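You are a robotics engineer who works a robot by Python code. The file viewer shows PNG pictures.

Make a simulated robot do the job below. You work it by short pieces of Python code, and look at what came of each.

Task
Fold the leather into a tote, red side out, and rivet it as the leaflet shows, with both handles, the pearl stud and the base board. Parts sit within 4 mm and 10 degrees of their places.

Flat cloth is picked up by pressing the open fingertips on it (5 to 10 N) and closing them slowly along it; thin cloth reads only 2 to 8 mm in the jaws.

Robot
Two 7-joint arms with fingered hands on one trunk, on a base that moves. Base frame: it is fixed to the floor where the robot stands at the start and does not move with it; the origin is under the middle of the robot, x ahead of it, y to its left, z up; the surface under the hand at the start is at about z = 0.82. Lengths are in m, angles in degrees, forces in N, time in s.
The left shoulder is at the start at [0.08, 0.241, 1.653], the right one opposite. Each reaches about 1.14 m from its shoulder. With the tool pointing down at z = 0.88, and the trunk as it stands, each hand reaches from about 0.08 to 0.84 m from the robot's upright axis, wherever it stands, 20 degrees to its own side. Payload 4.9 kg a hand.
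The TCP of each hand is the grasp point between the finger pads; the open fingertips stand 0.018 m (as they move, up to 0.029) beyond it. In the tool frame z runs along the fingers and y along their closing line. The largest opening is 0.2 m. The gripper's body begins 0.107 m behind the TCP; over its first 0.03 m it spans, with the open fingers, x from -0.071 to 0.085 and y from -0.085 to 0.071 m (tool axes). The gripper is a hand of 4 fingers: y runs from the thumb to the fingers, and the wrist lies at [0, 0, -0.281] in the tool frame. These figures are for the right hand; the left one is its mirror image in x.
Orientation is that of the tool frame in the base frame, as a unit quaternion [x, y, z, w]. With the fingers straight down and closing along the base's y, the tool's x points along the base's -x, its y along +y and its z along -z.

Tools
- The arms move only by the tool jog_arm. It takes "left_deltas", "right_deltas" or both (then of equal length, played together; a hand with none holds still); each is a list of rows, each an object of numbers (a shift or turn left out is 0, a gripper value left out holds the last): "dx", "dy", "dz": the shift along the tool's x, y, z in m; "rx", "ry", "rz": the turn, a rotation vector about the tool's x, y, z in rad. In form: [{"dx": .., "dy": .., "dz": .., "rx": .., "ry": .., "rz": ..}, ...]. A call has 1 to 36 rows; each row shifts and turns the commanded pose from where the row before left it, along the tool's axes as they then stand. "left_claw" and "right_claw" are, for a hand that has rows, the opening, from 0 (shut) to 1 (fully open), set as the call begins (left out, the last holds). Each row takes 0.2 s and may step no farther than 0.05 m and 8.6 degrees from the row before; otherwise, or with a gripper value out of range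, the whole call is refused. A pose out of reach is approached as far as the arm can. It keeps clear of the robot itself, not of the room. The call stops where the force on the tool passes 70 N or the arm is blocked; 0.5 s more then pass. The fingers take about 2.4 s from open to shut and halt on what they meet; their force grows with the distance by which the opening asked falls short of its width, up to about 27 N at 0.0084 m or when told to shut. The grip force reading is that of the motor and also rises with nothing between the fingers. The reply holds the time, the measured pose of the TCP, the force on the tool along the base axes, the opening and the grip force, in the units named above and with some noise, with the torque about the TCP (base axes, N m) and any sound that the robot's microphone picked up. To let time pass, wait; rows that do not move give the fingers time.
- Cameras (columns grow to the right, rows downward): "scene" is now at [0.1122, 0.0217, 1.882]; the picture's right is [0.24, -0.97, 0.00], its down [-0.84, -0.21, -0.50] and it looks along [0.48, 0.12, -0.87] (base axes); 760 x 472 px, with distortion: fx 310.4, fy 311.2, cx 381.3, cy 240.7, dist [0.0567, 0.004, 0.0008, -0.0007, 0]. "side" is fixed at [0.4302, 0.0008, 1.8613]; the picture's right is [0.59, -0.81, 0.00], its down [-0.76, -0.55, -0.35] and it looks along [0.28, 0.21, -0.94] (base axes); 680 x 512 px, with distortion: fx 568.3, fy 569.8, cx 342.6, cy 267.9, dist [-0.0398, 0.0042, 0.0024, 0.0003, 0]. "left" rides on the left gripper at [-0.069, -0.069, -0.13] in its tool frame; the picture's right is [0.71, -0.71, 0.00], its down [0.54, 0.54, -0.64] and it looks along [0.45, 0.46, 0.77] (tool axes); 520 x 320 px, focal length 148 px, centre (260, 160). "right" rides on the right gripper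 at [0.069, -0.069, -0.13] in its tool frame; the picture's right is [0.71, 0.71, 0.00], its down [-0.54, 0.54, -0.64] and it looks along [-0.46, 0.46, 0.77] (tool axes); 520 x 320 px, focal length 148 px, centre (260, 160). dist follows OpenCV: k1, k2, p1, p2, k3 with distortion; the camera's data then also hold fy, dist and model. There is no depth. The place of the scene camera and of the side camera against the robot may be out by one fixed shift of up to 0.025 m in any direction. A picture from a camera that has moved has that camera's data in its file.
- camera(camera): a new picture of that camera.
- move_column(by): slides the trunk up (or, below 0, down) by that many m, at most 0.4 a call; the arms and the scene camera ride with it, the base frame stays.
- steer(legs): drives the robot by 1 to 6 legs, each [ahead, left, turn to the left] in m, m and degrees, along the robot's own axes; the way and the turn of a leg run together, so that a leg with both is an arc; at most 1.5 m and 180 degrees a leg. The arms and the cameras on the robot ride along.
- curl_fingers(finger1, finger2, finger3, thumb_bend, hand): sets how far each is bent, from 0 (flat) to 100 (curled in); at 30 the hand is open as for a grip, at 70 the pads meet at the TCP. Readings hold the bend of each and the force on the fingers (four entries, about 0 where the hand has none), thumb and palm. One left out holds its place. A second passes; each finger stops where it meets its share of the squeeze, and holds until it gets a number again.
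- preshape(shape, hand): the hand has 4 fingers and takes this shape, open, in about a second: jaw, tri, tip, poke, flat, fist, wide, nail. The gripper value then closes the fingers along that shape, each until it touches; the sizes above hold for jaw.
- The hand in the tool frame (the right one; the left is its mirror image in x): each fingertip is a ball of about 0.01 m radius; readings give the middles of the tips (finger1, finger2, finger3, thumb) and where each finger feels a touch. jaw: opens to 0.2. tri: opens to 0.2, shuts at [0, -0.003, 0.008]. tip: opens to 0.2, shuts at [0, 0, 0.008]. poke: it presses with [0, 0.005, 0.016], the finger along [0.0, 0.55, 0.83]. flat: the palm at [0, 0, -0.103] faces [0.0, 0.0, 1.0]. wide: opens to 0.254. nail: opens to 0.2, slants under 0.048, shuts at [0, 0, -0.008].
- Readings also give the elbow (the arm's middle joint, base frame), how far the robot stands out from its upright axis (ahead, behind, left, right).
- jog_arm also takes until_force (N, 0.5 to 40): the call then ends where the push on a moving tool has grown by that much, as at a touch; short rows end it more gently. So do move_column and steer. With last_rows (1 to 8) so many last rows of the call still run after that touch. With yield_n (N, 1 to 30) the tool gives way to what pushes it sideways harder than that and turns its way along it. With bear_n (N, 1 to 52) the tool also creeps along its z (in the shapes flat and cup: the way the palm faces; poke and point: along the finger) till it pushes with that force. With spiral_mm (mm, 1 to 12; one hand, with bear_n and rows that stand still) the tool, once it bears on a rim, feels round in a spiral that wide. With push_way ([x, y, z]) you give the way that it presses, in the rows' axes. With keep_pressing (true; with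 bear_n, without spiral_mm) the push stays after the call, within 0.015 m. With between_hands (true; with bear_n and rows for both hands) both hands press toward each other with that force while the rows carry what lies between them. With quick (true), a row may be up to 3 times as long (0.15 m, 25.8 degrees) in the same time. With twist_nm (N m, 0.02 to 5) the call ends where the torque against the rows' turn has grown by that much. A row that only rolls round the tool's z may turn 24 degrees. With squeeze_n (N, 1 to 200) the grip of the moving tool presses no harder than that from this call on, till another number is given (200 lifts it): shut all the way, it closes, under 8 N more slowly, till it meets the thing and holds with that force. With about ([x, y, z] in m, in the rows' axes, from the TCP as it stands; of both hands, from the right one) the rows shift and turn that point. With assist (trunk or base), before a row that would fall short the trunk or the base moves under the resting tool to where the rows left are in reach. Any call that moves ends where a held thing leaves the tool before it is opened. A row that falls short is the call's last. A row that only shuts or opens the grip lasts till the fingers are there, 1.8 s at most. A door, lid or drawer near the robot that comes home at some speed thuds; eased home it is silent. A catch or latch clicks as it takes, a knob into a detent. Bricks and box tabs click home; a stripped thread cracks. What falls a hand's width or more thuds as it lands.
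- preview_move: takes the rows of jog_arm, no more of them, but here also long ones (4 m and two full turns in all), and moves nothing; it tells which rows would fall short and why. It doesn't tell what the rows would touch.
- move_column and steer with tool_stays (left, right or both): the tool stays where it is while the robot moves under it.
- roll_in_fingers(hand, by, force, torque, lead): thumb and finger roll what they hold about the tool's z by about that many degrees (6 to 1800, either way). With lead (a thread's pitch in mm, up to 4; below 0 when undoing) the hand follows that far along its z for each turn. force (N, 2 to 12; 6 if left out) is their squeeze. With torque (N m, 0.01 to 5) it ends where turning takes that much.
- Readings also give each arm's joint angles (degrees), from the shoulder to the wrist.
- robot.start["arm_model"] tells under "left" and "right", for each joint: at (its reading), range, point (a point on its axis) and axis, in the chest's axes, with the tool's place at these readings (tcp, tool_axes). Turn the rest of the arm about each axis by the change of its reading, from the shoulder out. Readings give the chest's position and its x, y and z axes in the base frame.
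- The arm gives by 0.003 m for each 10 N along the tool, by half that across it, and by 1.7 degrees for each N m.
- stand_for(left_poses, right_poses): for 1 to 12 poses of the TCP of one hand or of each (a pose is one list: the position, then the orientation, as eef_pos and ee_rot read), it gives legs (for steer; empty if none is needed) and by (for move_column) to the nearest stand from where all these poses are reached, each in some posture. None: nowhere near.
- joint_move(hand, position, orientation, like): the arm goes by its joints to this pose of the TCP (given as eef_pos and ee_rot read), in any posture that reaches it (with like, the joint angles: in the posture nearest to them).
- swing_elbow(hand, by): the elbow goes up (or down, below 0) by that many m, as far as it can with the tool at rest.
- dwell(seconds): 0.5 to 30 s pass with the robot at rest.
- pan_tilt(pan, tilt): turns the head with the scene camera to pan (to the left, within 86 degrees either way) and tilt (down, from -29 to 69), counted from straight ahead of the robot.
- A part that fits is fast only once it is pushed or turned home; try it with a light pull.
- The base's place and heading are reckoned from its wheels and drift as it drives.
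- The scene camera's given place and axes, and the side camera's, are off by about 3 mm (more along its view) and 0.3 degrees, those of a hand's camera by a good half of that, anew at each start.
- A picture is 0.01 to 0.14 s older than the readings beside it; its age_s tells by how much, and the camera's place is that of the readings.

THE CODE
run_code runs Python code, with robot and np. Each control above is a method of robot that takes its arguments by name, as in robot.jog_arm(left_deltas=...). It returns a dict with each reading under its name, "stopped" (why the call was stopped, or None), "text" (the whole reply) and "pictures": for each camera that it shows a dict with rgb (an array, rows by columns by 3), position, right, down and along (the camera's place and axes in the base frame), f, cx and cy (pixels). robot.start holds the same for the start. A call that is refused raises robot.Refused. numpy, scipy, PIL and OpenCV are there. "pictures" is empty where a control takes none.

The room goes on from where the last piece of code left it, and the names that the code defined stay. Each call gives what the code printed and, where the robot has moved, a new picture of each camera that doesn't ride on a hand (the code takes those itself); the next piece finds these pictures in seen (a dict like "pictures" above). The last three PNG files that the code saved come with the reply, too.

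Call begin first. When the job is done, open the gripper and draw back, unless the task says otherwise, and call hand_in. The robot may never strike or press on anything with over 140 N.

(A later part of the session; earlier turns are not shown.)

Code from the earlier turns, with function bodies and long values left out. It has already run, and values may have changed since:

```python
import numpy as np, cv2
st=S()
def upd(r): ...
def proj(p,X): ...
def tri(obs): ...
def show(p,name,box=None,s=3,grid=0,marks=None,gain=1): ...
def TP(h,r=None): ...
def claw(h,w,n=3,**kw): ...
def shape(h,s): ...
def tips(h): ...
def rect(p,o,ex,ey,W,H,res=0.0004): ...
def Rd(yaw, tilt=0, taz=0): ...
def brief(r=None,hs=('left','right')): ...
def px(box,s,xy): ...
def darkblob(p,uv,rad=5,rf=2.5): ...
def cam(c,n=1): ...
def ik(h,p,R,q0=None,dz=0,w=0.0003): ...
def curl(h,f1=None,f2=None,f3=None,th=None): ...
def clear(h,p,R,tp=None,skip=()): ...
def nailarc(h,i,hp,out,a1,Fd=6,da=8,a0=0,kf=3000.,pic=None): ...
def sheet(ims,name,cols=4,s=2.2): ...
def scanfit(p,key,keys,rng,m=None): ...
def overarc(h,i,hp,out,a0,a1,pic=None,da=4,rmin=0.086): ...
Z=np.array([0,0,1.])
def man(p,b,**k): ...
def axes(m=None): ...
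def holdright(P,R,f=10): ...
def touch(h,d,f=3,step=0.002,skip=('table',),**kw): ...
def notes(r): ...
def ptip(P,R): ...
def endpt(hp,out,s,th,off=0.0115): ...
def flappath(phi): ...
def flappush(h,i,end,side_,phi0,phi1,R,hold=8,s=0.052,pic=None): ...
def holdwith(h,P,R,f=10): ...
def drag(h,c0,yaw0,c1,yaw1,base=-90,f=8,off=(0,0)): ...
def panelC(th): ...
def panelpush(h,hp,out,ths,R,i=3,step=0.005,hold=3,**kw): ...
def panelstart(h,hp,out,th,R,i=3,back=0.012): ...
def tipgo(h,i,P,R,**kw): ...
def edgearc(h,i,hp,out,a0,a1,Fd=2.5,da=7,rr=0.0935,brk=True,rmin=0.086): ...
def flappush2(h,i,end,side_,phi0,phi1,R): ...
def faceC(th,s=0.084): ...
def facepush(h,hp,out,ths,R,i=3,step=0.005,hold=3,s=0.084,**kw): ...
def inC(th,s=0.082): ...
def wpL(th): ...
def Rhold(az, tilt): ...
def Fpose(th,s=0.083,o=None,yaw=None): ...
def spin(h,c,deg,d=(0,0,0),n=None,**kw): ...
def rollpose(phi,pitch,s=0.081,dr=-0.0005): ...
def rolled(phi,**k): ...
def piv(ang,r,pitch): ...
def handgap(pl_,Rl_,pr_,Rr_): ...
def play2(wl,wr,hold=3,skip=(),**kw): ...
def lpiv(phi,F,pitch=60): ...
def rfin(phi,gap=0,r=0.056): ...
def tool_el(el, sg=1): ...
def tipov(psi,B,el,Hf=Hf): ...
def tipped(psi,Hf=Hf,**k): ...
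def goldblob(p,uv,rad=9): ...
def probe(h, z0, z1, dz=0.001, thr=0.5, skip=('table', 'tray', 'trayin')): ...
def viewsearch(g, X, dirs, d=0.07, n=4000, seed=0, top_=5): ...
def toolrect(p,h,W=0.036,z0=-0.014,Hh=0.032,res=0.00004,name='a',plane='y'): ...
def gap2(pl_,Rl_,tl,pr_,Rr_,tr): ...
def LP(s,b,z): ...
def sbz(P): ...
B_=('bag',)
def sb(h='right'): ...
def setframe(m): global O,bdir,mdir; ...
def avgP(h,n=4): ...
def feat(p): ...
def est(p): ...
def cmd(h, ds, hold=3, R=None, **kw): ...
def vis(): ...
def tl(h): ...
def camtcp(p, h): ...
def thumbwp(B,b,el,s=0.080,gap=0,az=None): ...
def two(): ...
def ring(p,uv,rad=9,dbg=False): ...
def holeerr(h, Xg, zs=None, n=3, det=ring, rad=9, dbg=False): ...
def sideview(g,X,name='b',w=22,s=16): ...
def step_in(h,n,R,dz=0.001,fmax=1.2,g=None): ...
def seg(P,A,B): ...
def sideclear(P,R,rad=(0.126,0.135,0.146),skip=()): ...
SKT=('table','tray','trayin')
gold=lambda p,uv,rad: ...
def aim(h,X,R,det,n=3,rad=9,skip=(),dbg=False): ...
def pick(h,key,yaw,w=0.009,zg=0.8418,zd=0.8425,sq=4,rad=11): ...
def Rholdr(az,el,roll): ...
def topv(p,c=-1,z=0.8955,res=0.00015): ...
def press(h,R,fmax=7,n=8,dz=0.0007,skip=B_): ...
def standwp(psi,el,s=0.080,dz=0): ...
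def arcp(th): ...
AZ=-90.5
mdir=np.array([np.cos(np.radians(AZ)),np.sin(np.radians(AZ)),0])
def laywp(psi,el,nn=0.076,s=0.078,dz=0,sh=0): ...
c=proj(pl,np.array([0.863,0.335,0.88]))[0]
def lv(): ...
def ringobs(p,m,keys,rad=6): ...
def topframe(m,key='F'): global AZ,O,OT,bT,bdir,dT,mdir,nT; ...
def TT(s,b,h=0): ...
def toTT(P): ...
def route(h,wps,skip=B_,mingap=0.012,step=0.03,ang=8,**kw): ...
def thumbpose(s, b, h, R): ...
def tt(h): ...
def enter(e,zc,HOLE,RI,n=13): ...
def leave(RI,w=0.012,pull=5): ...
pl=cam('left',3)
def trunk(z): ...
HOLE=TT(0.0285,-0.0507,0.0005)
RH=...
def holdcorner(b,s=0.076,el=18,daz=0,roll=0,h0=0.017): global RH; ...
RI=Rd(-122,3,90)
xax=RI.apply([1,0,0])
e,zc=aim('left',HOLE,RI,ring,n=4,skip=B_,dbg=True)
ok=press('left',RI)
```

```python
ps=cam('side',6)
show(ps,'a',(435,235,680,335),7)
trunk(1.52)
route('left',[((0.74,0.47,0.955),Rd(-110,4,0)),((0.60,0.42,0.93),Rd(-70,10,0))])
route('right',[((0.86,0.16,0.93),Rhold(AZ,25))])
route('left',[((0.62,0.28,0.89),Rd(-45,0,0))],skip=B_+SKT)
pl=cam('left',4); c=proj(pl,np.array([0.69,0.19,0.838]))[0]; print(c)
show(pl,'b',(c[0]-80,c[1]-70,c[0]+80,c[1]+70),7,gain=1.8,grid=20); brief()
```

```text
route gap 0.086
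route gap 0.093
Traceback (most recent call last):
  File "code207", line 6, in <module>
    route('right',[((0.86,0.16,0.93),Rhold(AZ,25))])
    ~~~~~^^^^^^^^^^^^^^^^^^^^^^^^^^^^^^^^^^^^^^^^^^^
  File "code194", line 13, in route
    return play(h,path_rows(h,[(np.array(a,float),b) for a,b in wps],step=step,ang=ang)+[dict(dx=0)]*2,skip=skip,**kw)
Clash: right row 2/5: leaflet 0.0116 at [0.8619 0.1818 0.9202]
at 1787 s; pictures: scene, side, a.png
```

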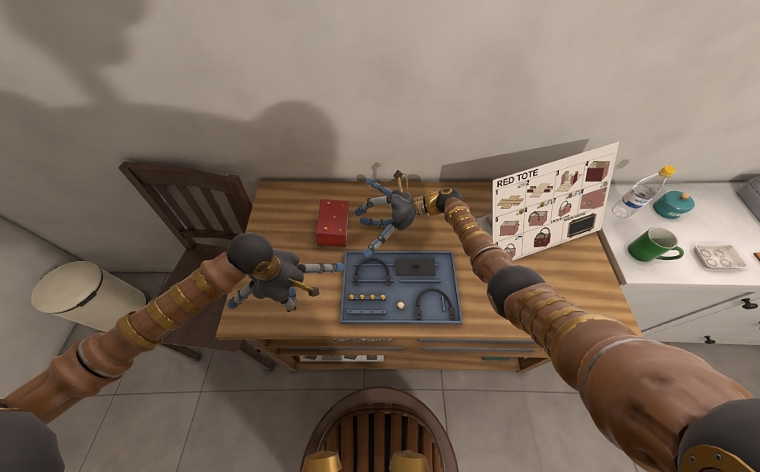

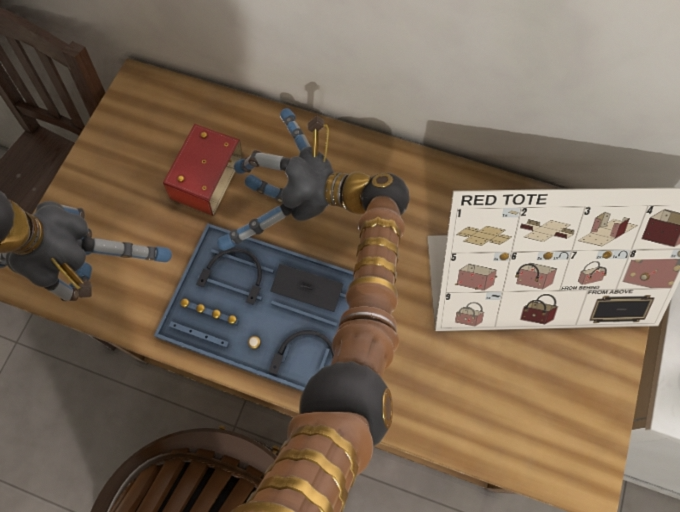

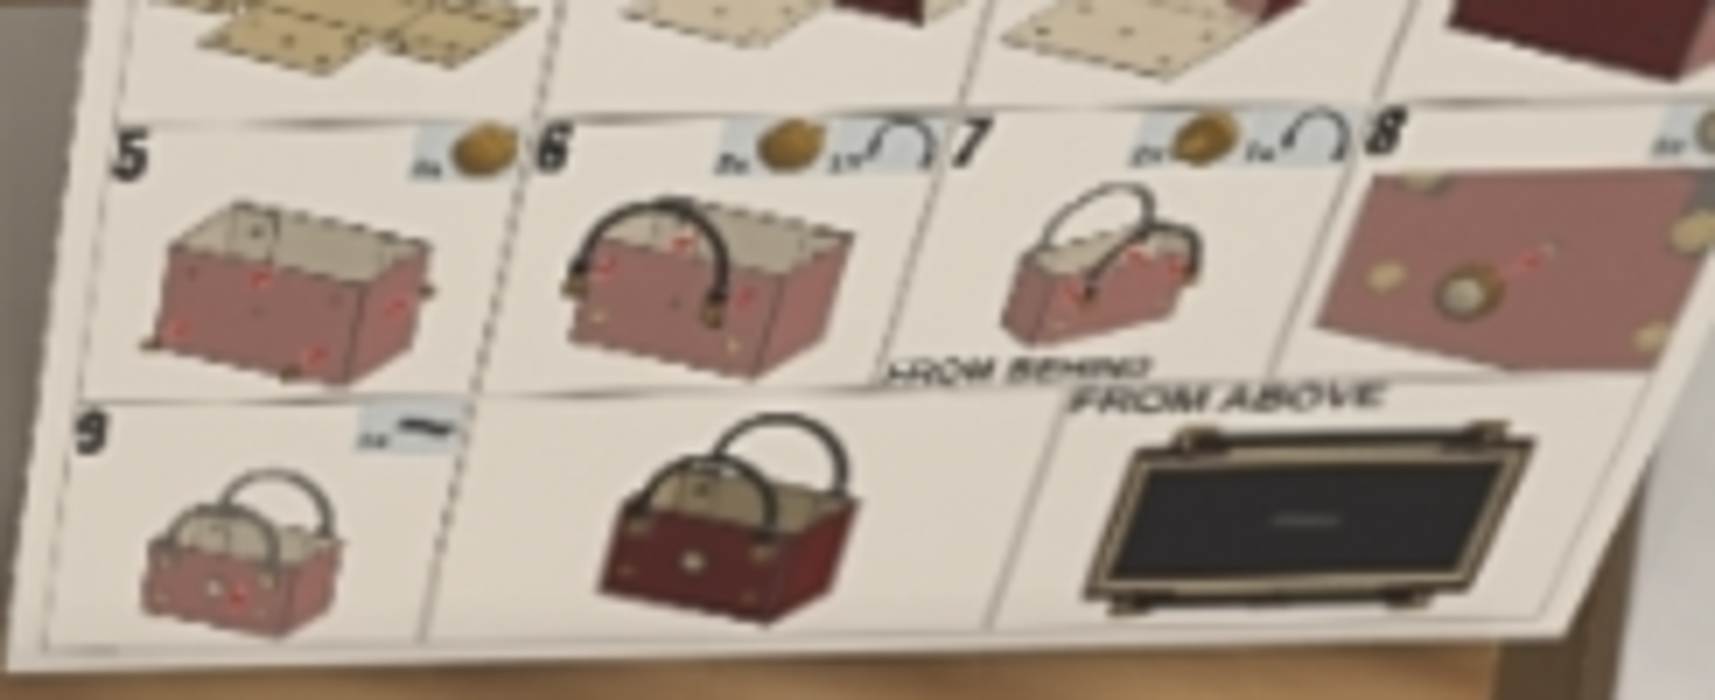

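```python
route('right',[((0.88,0.21,0.97),Rhold(AZ,35))])
route('left',[((0.62,0.28,0.89),Rd(-45,0,0))],skip=B_+SKT)
pl=cam('left',4); c=proj(pl,np.array([0.69,0.19,0.838]))[0]; print(c)
show(pl,'b',(c[0]-80,c[1]-70,c[0]+80,c[1]+70),7,gain=1.8,grid=20); brief()
PL1=pl
```

```text
route gap 0.087
route gap 0.023
[188.2267  45.9844]
t=1790.4 stopped=None
 left p=[0.62   0.2794 0.8891] z=[-0.004 -0.002 -1.   ] y=[ 0.711  0.704 -0.004] F=[0.1 0.3 0.8] w=0.0117 gf=0.1 ff=[0.0, 0.1, 0.0, 0.0, 0.0, 0.0] J=[  67   24 -104  112   24 -104   89]
 right p=[0.8769 0.2107 0.9703] z=[ 0.022  0.819 -0.573] y=[-0.015 -0.573 -0.82 ] F=[-0.5  0.5 -0.3] w=0.0221 gf=0.1 ff=[0.1, 0.0, 0.0, 0.1, 0.0, 0.1] J=[ 19  32 -40  67  73 -75 103]
at 1790 s; pictures: scene, side, b.png
```

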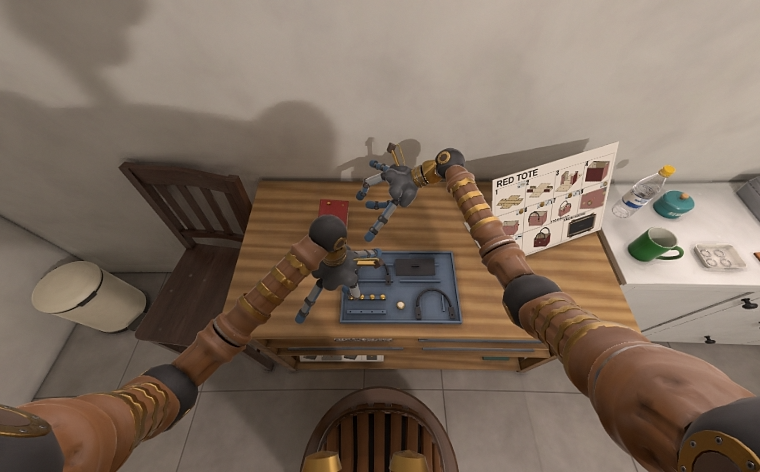

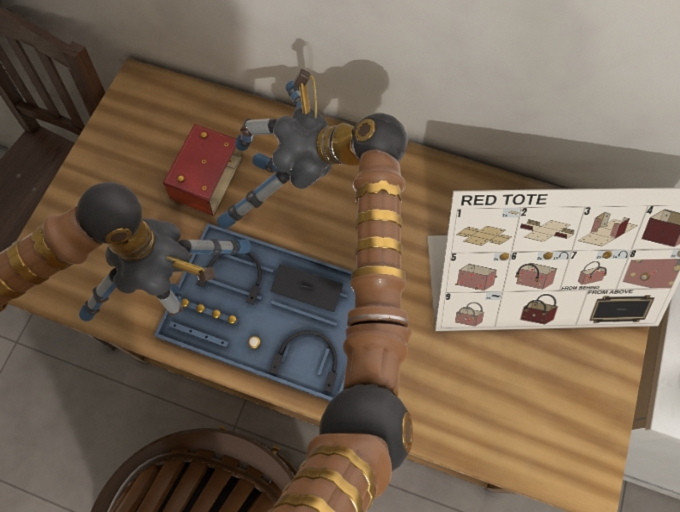

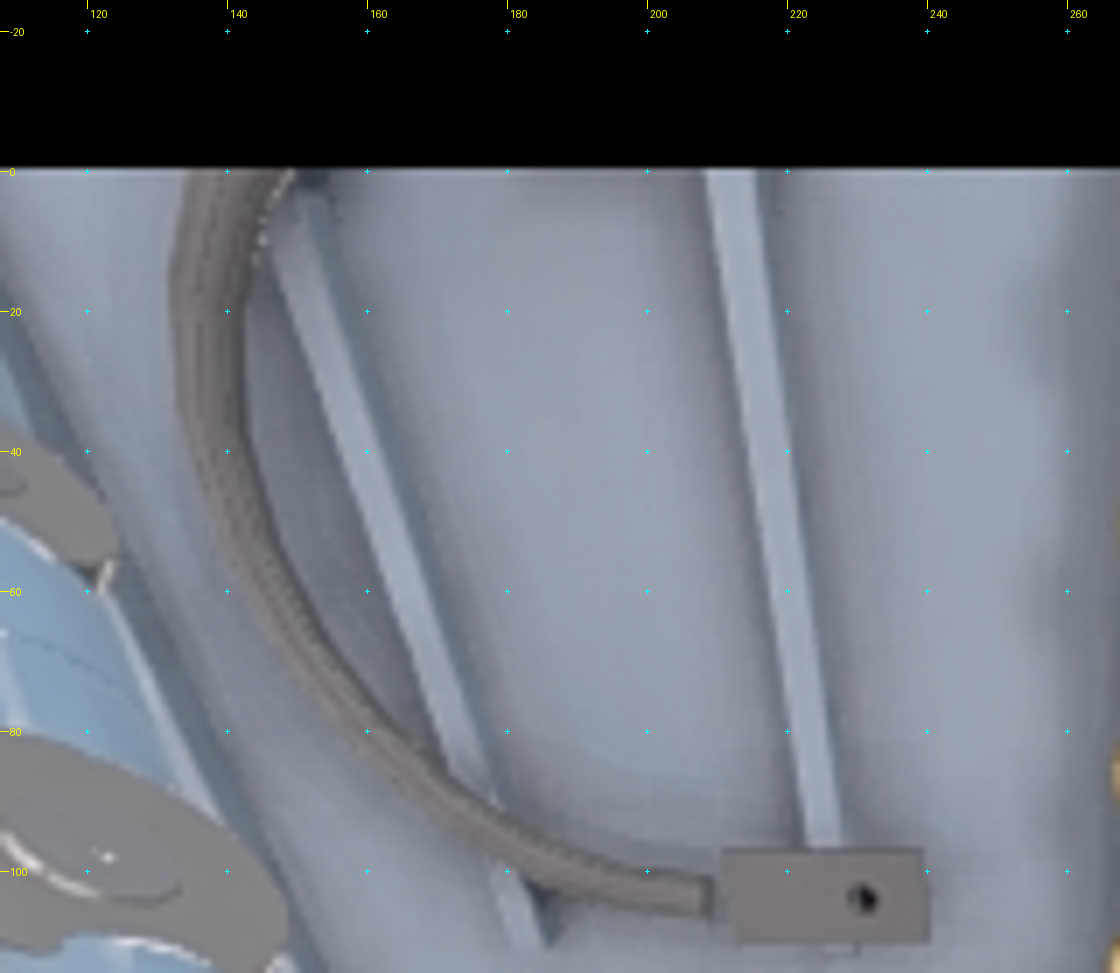

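```python
route('right',[((0.92,0.12,1.02),Rhold(AZ+10,60))]); brief(hs=('right',))
route('left',[((0.67,0.27,0.885),Rd(-45,0,0))],skip=B_+SKT)
PL2=cam('left',5)
route('left',[((0.70,0.20,0.885),Rd(-110,0,0))],skip=B_+SKT)
PL3=cam('left',5); brief(hs=('left',))
def g7(im,g=0.6): return (255*(im/255.)**g).astype(np.uint8)
ims=[g7(rect(p,np.array([0.75,0.26,0.839]),np.array([0,-1.,0]),np.array([-1.,0,0]),0.14,0.12,0.0002)) for p in (PL2,PL3)]
sheet(ims,'a',cols=2,s=1.2)
c=proj(PL3,np.array([0.69,0.19,0.838]))[0]; show(PL3,'b',(c[0]-80,c[1]-60,c[0]+80,c[1]+60),7,gain=1.8,grid=20)
```

```text
route gap 0.036
t=1792.3 stopped=None
 right p=[0.9238 0.1189 1.0188] z=[-0.078  0.495 -0.865] y=[ 0.132 -0.855 -0.501] F=[-0.3 -0.3  0. ] w=0.0221 gf=0.1 ff=[0.1, 0.0, 0.1, 0.0, 0.0, 0.0] J=[ 20  48 -48  64  63 -90 107]
route gap 0.096
route gap 0.066
t=1796.5 stopped=None
 left p=[0.7007 0.2013 0.8831] z=[-0.004 -0.    -1.   ] y=[ 0.941 -0.337 -0.004] F=[ 0.6 -0.2  0.5] w=0.0117 gf=0.0 ff=[0.1, 0.0, 0.1, 0.0, 0.0, 0.1] J=[ 36  42 -94  96  42 -92  41]
at 1797 s; pictures: scene, side, a.png, b.png
```

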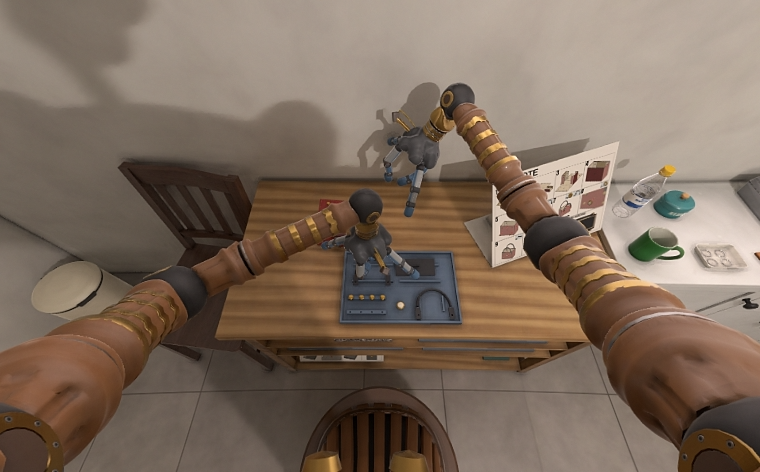

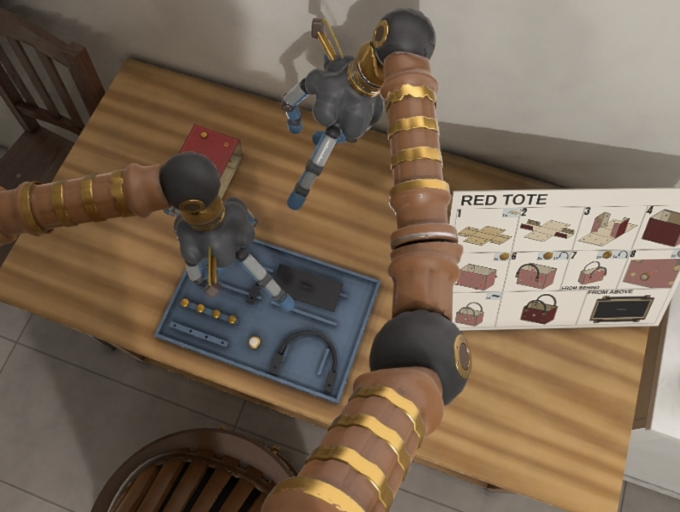

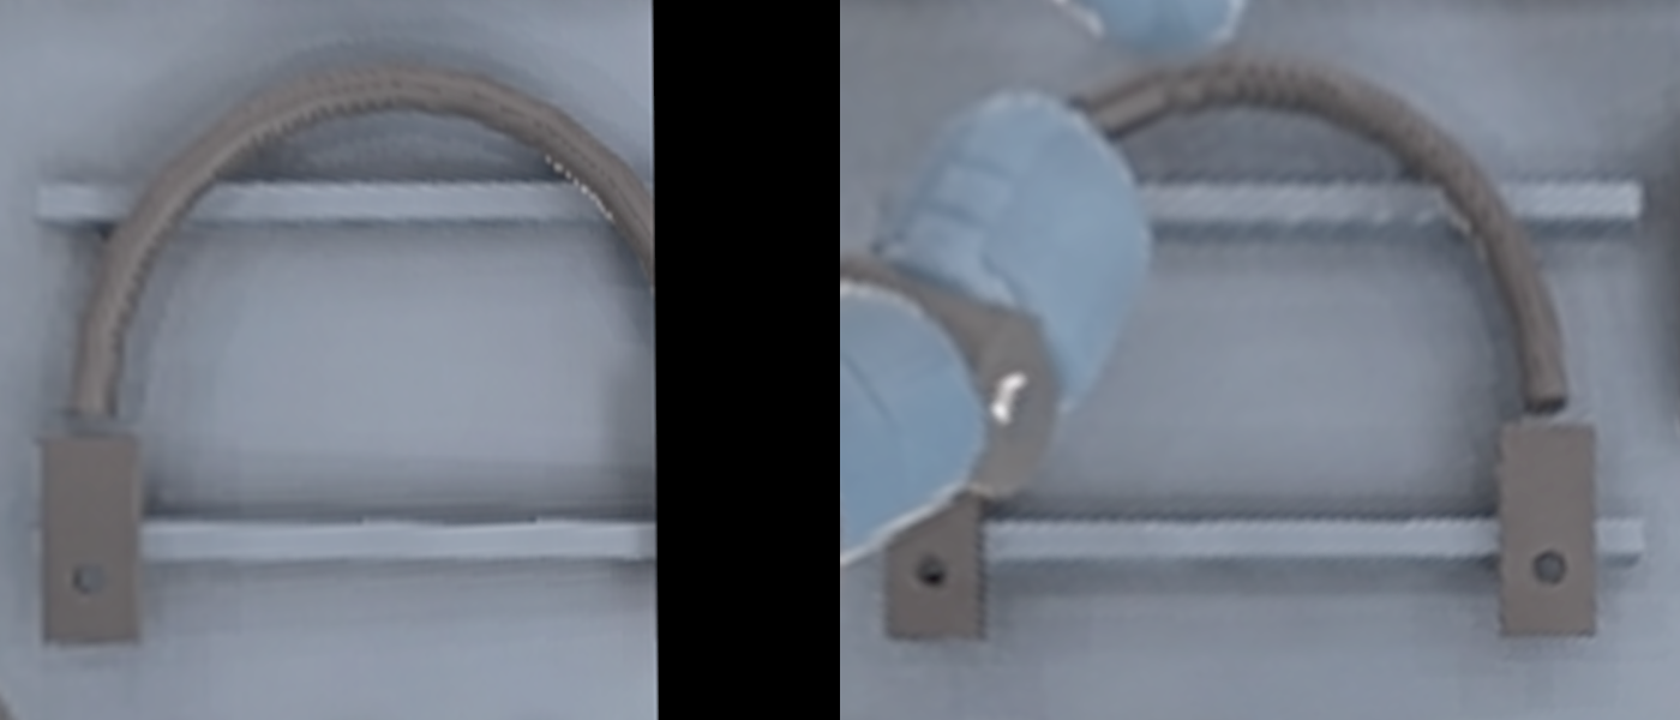

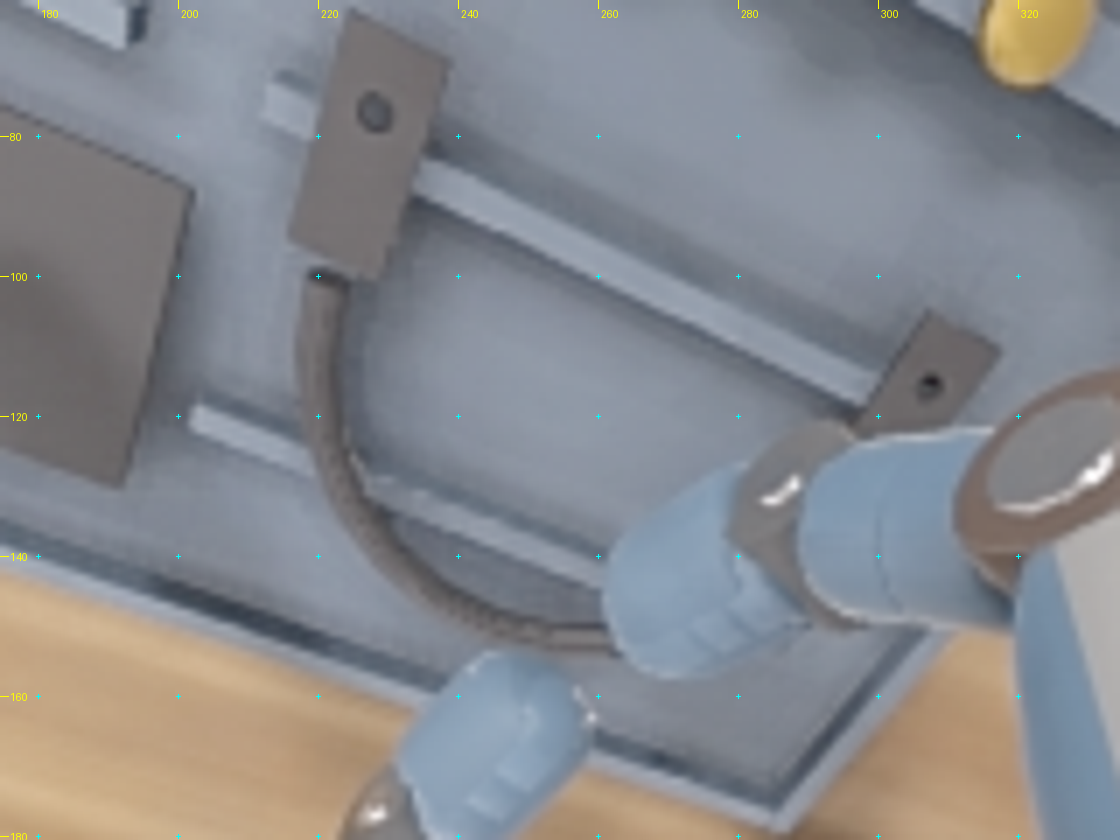

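```python
def darkc(p,X,rad=5):
    uv=proj(p,X)[0]; return darkblob(p,uv,rad=rad,rf=2.2)
X=np.array([0.654,0.2445,0.840])
o=[(p,darkc(p,X)) for p in (PL1,PL2,PL3)]; print([x[1] for x in o]); 
try: print(tri(o))
except Exception as ex: print(ex)
print(tt('left'),tt('right'))
TL=np.array([[-0.135,0,0.003],[0,0.0135,0.008],[0.135,0,0.003],[0,-0.0135,0.008]]); TL[[0,2]]=tt('left')[[0,2]]
TR=tt('right')
A=np.array([0.80,0.30,1.0])  # hole-line centre; apex toward -v
def HP(x,y): return A+np.array([-y,-x,0])   # y>0: near leg
res_=[]
for leg in (1,-1):
  for dy in (-10,0,10):
    for lean in (0,15,25):
      for az in (-20,-10,0,10,20):
        for roll in (-20,-10,0,10,20):
          for el in (0,10,20):
            Rl=Rd(-90+dy,lean,0 if leg>0 else 180); pl_=ptip(HP(0.036,leg*0.050),Rl)
            Rr=Rholdr(-90+az,el,roll); pr_=ptip(HP(0.082,0),Rr)
            res_.append((round(gap2(pl_,Rl,TL,pr_,Rr,TR),4),leg,dy,lean,az,roll,el))
res_.sort(reverse=True)
for f in (lambda r:True, lambda r:r[2]==0 and r[3]==0, lambda r:r[2]==0 and r[3]==0 and r[5]==0, lambda r:r[2]==0 and r[3]==0 and r[5]==0 and abs(r[4])<=10):
    print([r for r in res_ if f(r)][:6])
```

```text
[None, None, None]
cannot reshape array of size 1 into shape (1,2)
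[[-0.1465 -0.0003 -0.0122]
 [-0.0001  0.0156 -0.0079]
 [ 0.1457  0.0001 -0.0144]
 [ 0.0002 -0.0148 -0.008 ]] [[ 0.1462  0.0006 -0.0137]
 [ 0.      0.0192  0.0081]
 [-0.1461  0.0004 -0.013 ]
 [-0.0001 -0.0206  0.008 ]]
[(0.0315, 1, 10, 25, 20, -20, 0), (0.0315, -1, -10, 25, -20, 20, 0), (0.03, 1, 0, 25, 20, -20, 0), (0.03, -1, 0, 25, -20, 20, 0), (0.0294, 1, 0, 15, 20, -20, 0), (0.0294, -1, 0, 15, -20, 20, 0)]
[(0.0276, 1, 0, 0, 20, -20, 0), (0.0276, -1, 0, 0, -20, 20, 0), (0.0191, 1, 0, 0, 10, -20, 0), (0.0191, -1, 0, 0, -10, 20, 0), (0.0164, 1, 0, 0, 20, -10, 0), (0.0164, -1, 0, 0, -20, 10, 0)]
[(0.0052, -1, 0, 0, -20, 0, 0), (0.0051, 1, 0, 0, 20, 0, 0), (0.0031, 1, 0, 0, 0, 0, 0), (0.0031, -1, 0, 0, 0, 0, 0), (0.0019, -1, 0, 0, -10, 0, 0), (0.0018, 1, 0, 0, 10, 0, 0)]
[(0.0031, 1, 0, 0, 0, 0, 0), (0.0031, -1, 0, 0, 0, 0, 0), (0.0019, -1, 0, 0, -10, 0, 0), (0.0018, 1, 0, 0, 10, 0, 0), (-0.0027, 1, 0, 0, -10, 0, 0), (-0.0027, -1, 0, 0, 10, 0, 0)]
at 1797 s; pictures: none, as the robot has not moved
```

```python
route('left',[((0.70,0.20,0.93),Rd(-90,5,0))],skip=B_+SKT)
shape('left','tip'); claw('left',0.008,n=8,squeeze_n=200); print(tt('left'),st.r['left_bend'])
for b in (30,40,48,55):
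    curl('left',f1=b,f3=b); print(b,tt('left').round(3).tolist(),st.r['left_bend'],st.r['left_finger forces'])
print(tips('left'))
pl=cam('left',2); ps=cam('scene',2); sheet([pl['rgb'][60:260,130:390],ps['rgb'][170:320,290:485]],'a',cols=2,s=3)
```

```text
route gap 0.069
[[-0.1451 -0.0003 -0.0125]
 [ 0.001   0.0136  0.008 ]
 [ 0.1467 -0.0001 -0.0127]
 [-0.0009 -0.0141  0.0081]] [0.0, 68.0, 0.0, 68.0]
30 [[-0.126, 0.001, 0.003], [0.001, 0.014, 0.008], [0.115, -0.0, 0.006], [-0.001, -0.014, 0.008]] [18.0, 68.0, 26.0, 68.0] [0.0, 0.0, 0.1, 0.0, 0.0, 0.1]
40 [[-0.125, -0.0, 0.003], [0.001, 0.014, 0.008], [0.095, -0.0, 0.009], [-0.001, -0.014, 0.008]] [18.0, 68.0, 36.0, 68.0] [0.0, 0.1, 0.0, 0.0, 0.0, 0.1]
48 [[-0.105, -0.0, 0.012], [0.001, 0.014, 0.008], [0.066, 0.001, 0.008], [-0.001, -0.014, 0.008]] [31.0, 68.0, 48.0, 68.0] [0.1, 0.1, 0.1, 0.0, 0.1, 0.0]
55 [[-0.063, -0.0, 0.015], [0.001, 0.014, 0.008], [0.048, 0.0, 0.008], [-0.001, -0.014, 0.008]] [47.0, 68.0, 55.0, 68.0] [0.0, 0.0, 0.0, 0.0, 0.0, 0.0]
[[0.6998 0.1361 0.9166]
 [0.713  0.2002 0.9246]
 [0.6999 0.2477 0.9234]
 [0.6854 0.1983 0.9221]]
Traceback (most recent call last):
  File "code211", line 7, in <module>
    pl=cam('left',2); ps=cam('scene',2); sheet([pl['rgb'][60:260,130:390],ps['rgb'][170:320,290:485]],'a',cols=2,s=3)
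                                         ~~~~~^^^^^^^^^^^^^^^^^^^^^^^^^^^^^^^^^^^^^^^^^^^^^^^^^^^^^^^^^^^^^^^^^^^^^^^
  File "code38", line 23, in sheet
    show(np.vstack([np.hstack(ims[i:i+cols]) for i in range(0,len(ims),cols)]),name,s=s)
                    ~~~~~~~~~^^^^^^^^^^^^^^^
ValueError: all the input array dimensions except for the concatenation axis must match exactly, but along dimension 0, the array at index 0 has size 200 and the array at index 1 has size 150
at 1809 s; pictures: scene, side
```

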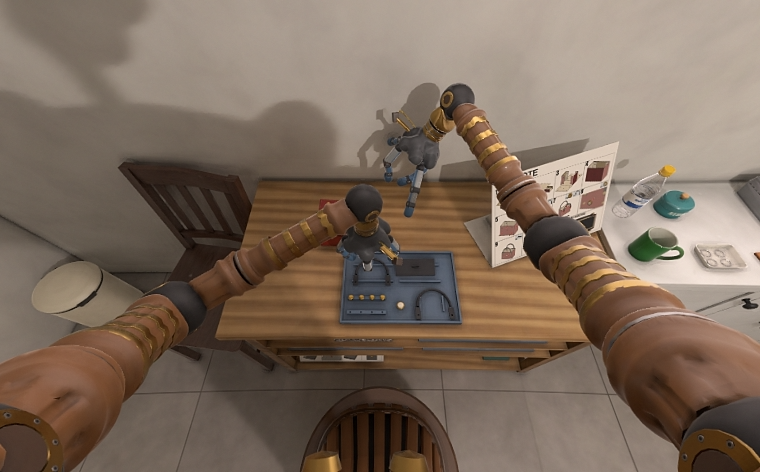

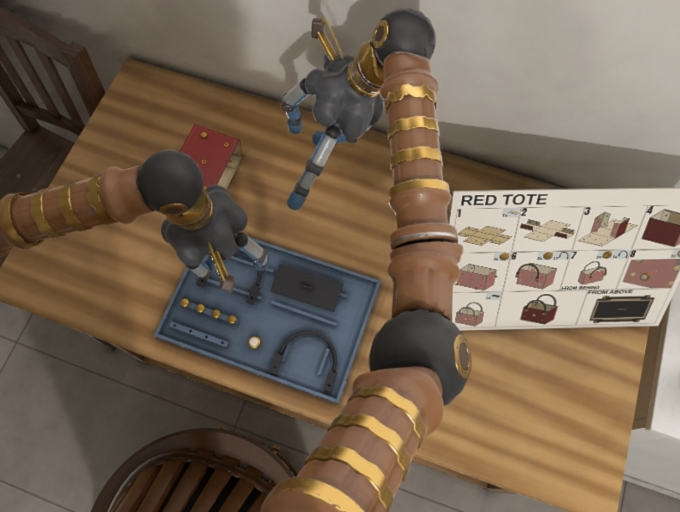

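```python
claw('left',0.016,n=6,squeeze_n=200); print(tt('left'))
def rp(p,xy): # point clicked in the rectified sheet -> pixel
    X=np.array([0.75-xy[1]/6000,0.26-xy[0]/6000,0.839]); return proj(p,X)[0]
print('hole',tri([(PL1,px((108,-24),7,(861,898))),(PL2,rp(PL2,(88,579))),(PL3,rp(PL3,(90,571)))]))
print('tab corner',tri([(PL1,px((108,-24),7,(928,943))),(PL2,rp(PL2,(42,642))),(PL3,rp(PL3,(48,637)))]))
print('bar end',tri([(PL1,px((108,-24),7,(712,897))),(PL2,rp(PL2,(94,416)))]))
G=np.array([0.6553+0.038,0.1435,0.8395]); R=Rd(0)
for y in (-12,-6,0): print(y,sideclear(ptip(G,Rd(y)),Rd(y)), ik('left',ptip(G,Rd(y)),Rd(y),q0=np.array(st.r['left_joint angles']))[0].round())
print(st.r["left joints allow a turn about the tool's z of"])
```

```text
[[-0.1464  0.0005 -0.014 ]
 [ 0.0004  0.0176  0.0078]
 [ 0.1449  0.0005 -0.0127]
 [ 0.0004 -0.0177  0.0074]]
hole (array([0.6542, 0.2444, 0.8419]), [0.8961336051772558, 0.3798018148993959, 0.597527334154297])
tab corner (array([0.6436, 0.2529, 0.8397]), [1.0882644932443617, 0.4250169169500853, 0.9309487246546878])
bar end (array([0.6809, 0.2452, 0.8392]), [0.7743881491332542, 0.7588394611730155])
-12 -0.015249926099063768 [ 27.  38. -90.  89.  38. -89. 140.]
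-6 -0.017460455874716937 [ 27.  38. -90.  89.  38. -89. 146.]
0 -0.01393068634048504 [ 27.  38. -90.  89.  38. -89. 152.]
[270.0, -140.0]
at 1811 s; pictures: scene, side
```

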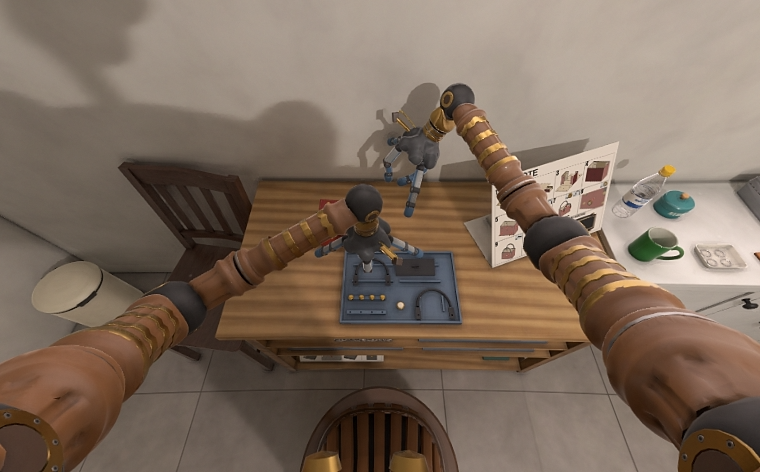

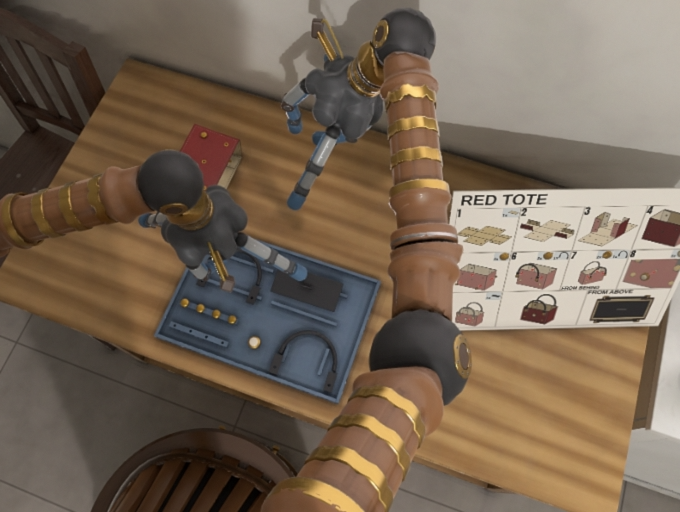

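```python
R=Rd(5); G=np.array([0.6553+0.039,0.1445,0.8395])
claw('left',0.014,n=3)
route('left',[((0.70,0.17,0.91),Rd(-45)),(ptip(G,R)+[0,0,0.03],R)],skip=B_+SKT)
route('left',[(ptip(G,R)+[0,0,0.012],R)],skip=B_+SKT,step=0.01); brief(hs=('left',)); print(tips('left'))
pl=cam('left',3); show(pl,'a',(190,90,330,210),8,gain=1.6,marks=proj(pl,[G,G+[0,0,0.012]]))
```

```text
route gap -0.020
Traceback (most recent call last):
  File "code213", line 4, in <module>
    route('left',[((0.70,0.17,0.91),Rd(-45)),(ptip(G,R)+[0,0,0.03],R)],skip=B_+SKT)
    ~~~~~^^^^^^^^^^^^^^^^^^^^^^^^^^^^^^^^^^^^^^^^^^^^^^^^^^^^^^^^^^^^^^^^^^^^^^^^^^
  File "code194", line 12, in route
    if worst<mingap: raise Exception('hands too near')
                     ^^^^^^^^^^^^^^^^^^^^^^^^^^^^^^^^^
Exception: hands too near
at 1812 s; pictures: scene, side
```

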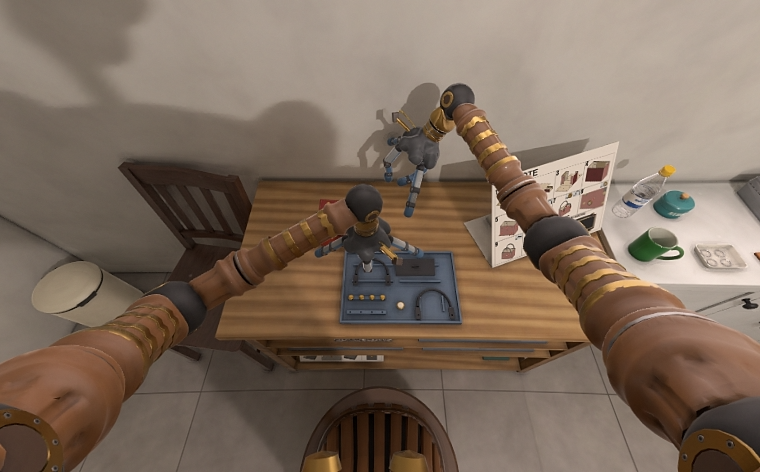

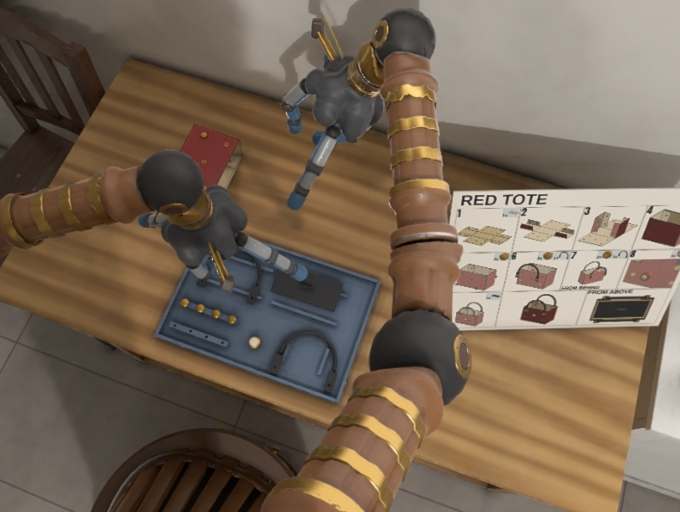

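```python
p,Rr=TP('right')
Rpark=Rholdr(AZ+10,70,-50)
print(Rpark.apply([1,0,0]),clear('right',np.array([0.93,0.11,1.06]),Rpark,skip=B_))
route('right',[((0.93,0.11,1.06),Rpark)]); brief(hs=('right',))
route('left',[((0.70,0.17,0.91),Rd(-45)),(ptip(G,R)+[0,0,0.03],R)],skip=B_+SKT)
route('left',[(ptip(G,R)+[0,0,0.012],R)],skip=B_+SKT,step=0.01); brief(hs=('left',)); print(tips('left'))
pl=cam('left',3); show(pl,'a',(190,90,330,210),8,gain=1.6,marks=proj(pl,[G,G+[0,0,0.012]]))
```

```text
[0.5247 0.81   0.262 ] {'wall': 0.07707635160948384, 'table': 0.2034374197937037, 'tray': 0.20492854539601535, 'chairback': 0.42535247443073826, 'cabinet': 0.5961762581830012, 'leaflet': 0.12678153569614886, 'leafbase': 0.23393853130684528, 'trayin': 0.2065797618400258, 'other': 0.14025194135119512}
route gap 0.080
t=1813.4 stopped=None
 right p=[0.9302 0.1103 1.0589] z=[-0.052  0.337 -0.94 ] y=[ 0.852 -0.476 -0.218] F=[ 0.5 -0.4 -0.9] w=0.0221 gf=0.1 ff=[0.1, 0.0, 0.0, 0.1, 0.0, 0.0] J=[ 22  54 -58  69  63 -93  65]
route gap 0.083
route gap 0.083
t=1817.5 stopped=None
 left p=[0.6956 0.1458 0.8592] z=[ 0.004 -0.002 -1.   ] y=[-0.087  0.996 -0.003] F=[ 0.7  0.5 -0.3] w=0.0141 gf=0.0 ff=[0.1, 0.1, 0.0, 0.0, 0.1, 0.0] J=[  19   21  -63   91   19 -100  141]
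[[0.8414 0.159  0.8737]
 [0.6937 0.1632 0.8514]
 [0.5512 0.1337 0.8714]
 [0.6974 0.1286 0.8516]]
at 1818 s; pictures: scene, side, a.png
```

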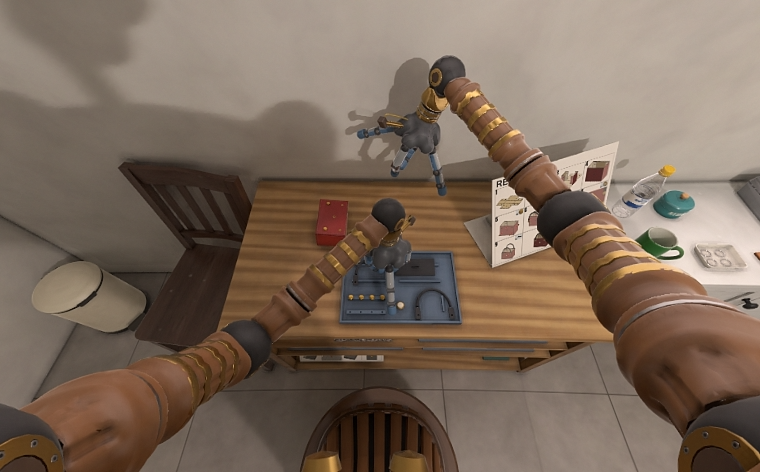

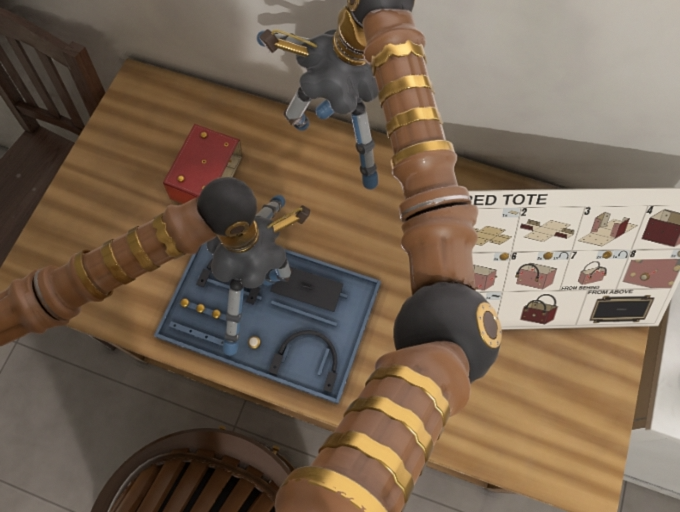

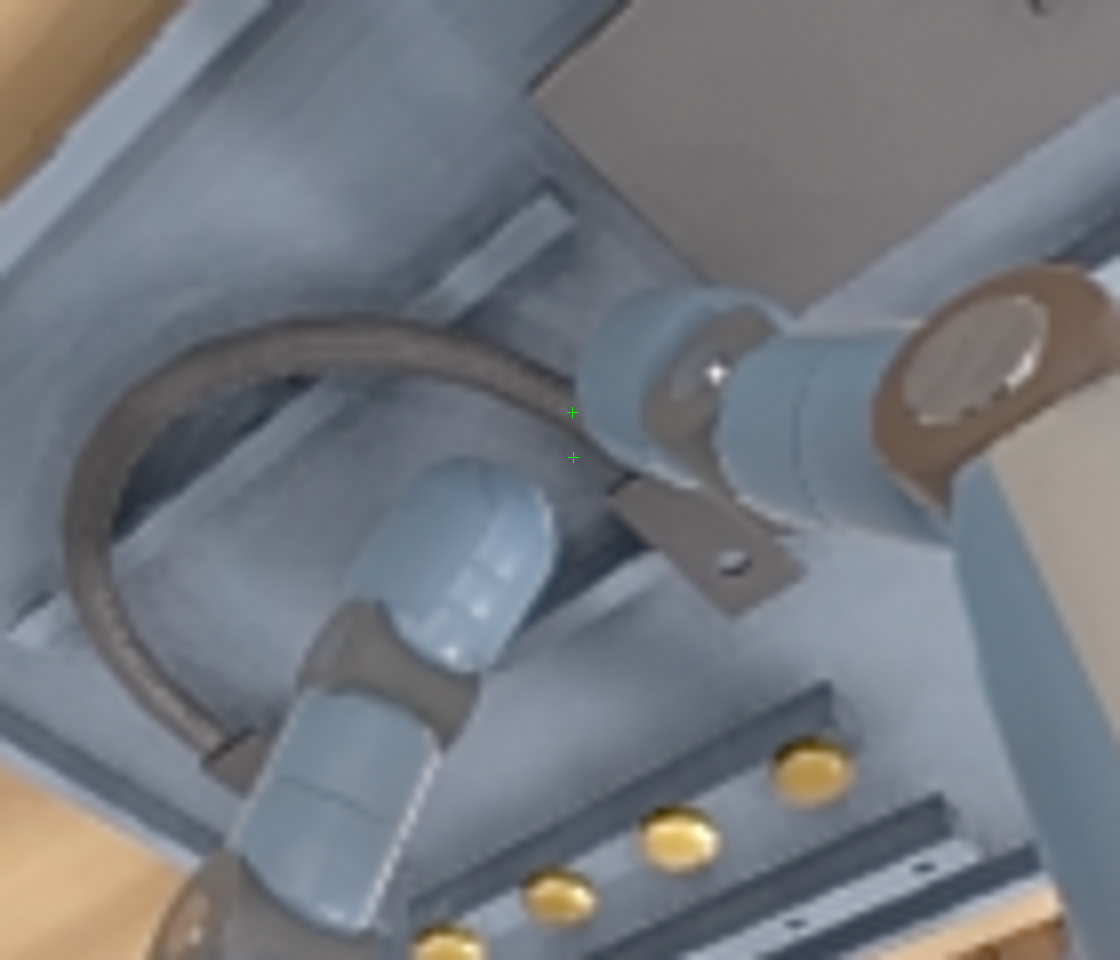

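```python
cmd('left',[(0,-0.0003,-0.004)]*3,R=R,skip=B_+SKT); tl('left'); print(st.r['left_finger forces'])
claw('left',0,n=8,squeeze_n=5,skip=B_+SKT); tl('left'); print(st.r['left_finger forces'],tt('left'))
a=cam('left',2)
cmd('left',[(0,0,0.003)]*4,R=R,skip=B_+SKT); tl('left')
b=cam('left',2)
sheet([g7(x['rgb'][100:210,180:310]) for x in (a,b)],'a',cols=2,s=6)
```

```text
z 0.8484 [0.6928 0.1429] F [-0.1  0.5  0.2] ff 0.1 0.0 w 0.0141 touch None None
[0.0, 0.1, 0.1, 0.0, 0.0, 0.0]
z 0.8484 [0.6928 0.1429] F [-0.   0.1  0.1] ff 4.5 4.4 w 0.0031 touch [0.0006, 0.003, 0.01] [-0.0001, -0.0042, 0.0105]
[0.0, 4.5, 0.0, 0.1, 4.4, 0.1] [[-0.1221  0.0005  0.003 ]
 [-0.0003  0.0121  0.008 ]
 [ 0.1245  0.0003  0.0022]
 [ 0.0004 -0.0107  0.0079]]
z 0.8618 [0.6939 0.1432] F [-0.3  0.2  0.2] ff 4.3 4.4 w 0.0032 touch [-0.0006, 0.0038, 0.0107] [-0.0005, -0.0039, 0.0098]
at 1823 s; pictures: scene, side, a.png
```

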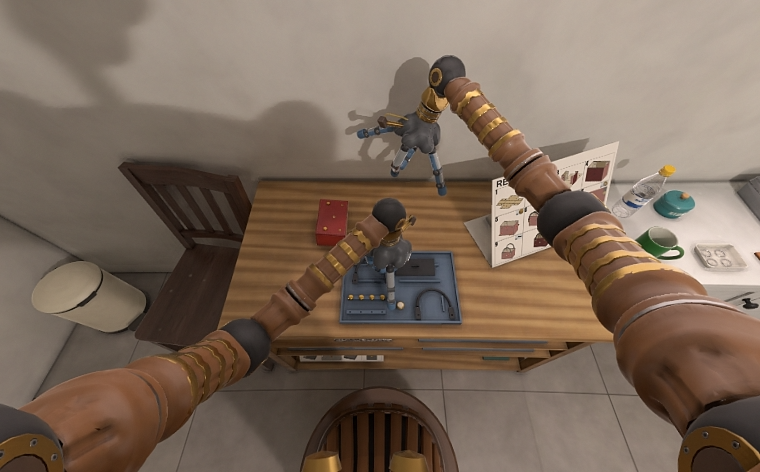

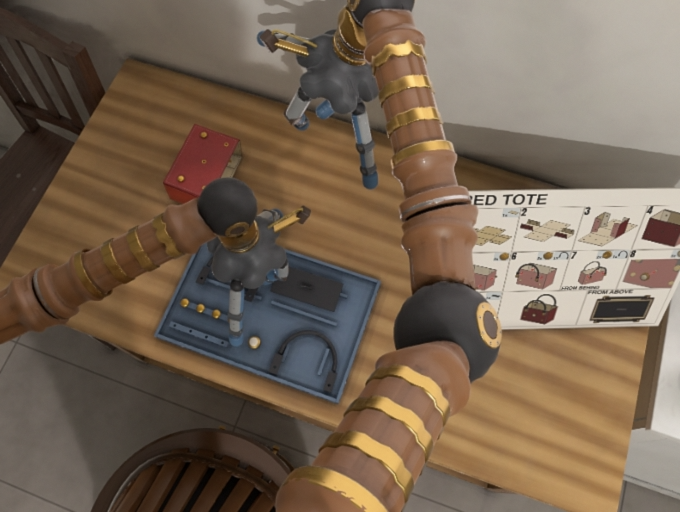

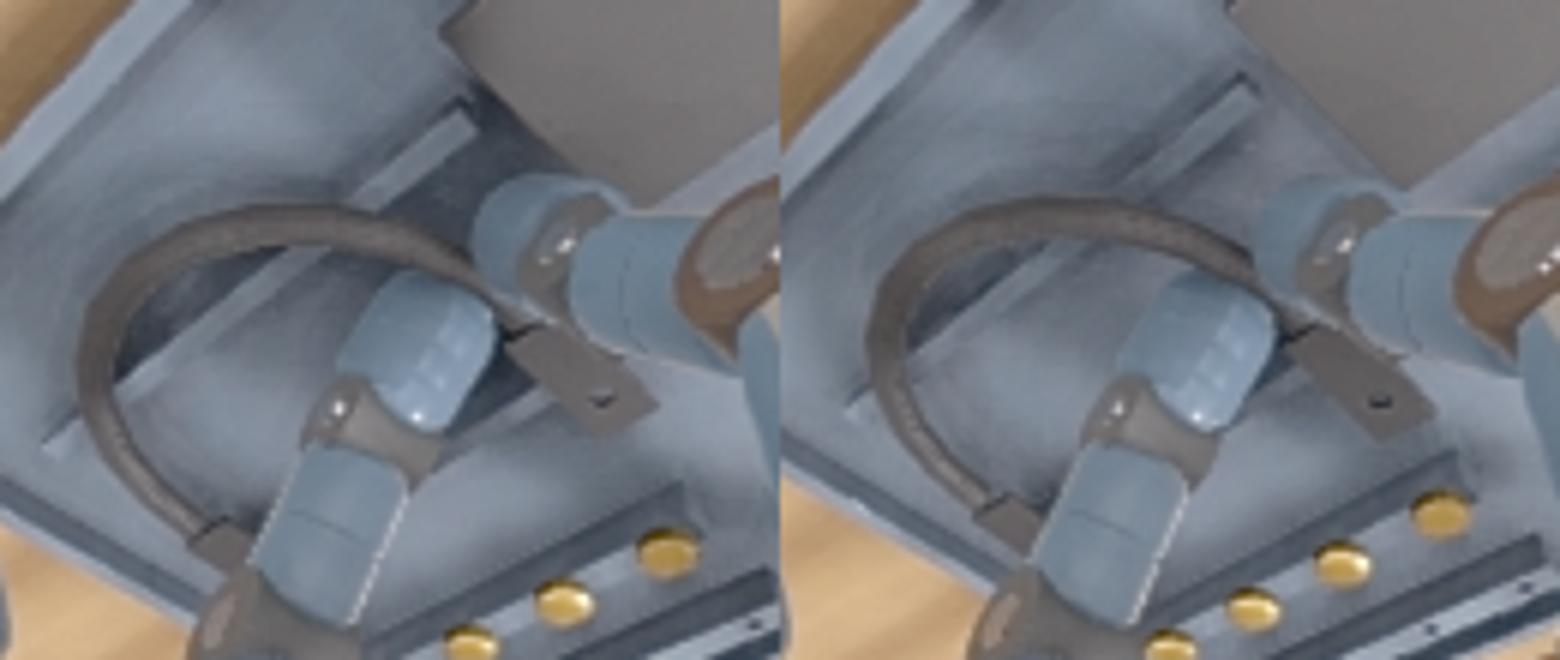

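```python
cmd('left',[(0,0,0.003)]*4,R=R,skip=B_+SKT); tl('left')
c=cam('left',2)
upd(robot.dwell(seconds=2)); tl('left')
d=cam('left',2)
sheet([g7(x['rgb'][100:210,180:310]) for x in (b,c,d)],'a',cols=3,s=4.5)
```

```text
z 0.8715 [0.6945 0.144 ] F [ 0.3  0.1 -0.1] ff 4.3 4.4 w 0.0032 touch [0.0006, 0.004, 0.0094] [0.0002, -0.0037, 0.0096]
z 0.8714 [0.6945 0.144 ] F [-0.1  0.1 -0. ] ff 4.4 4.6 w 0.0032 touch [0.0001, 0.0039, 0.0094] [-0.0005, -0.0035, 0.0097]
at 1826 s; pictures: scene, side, a.png
```

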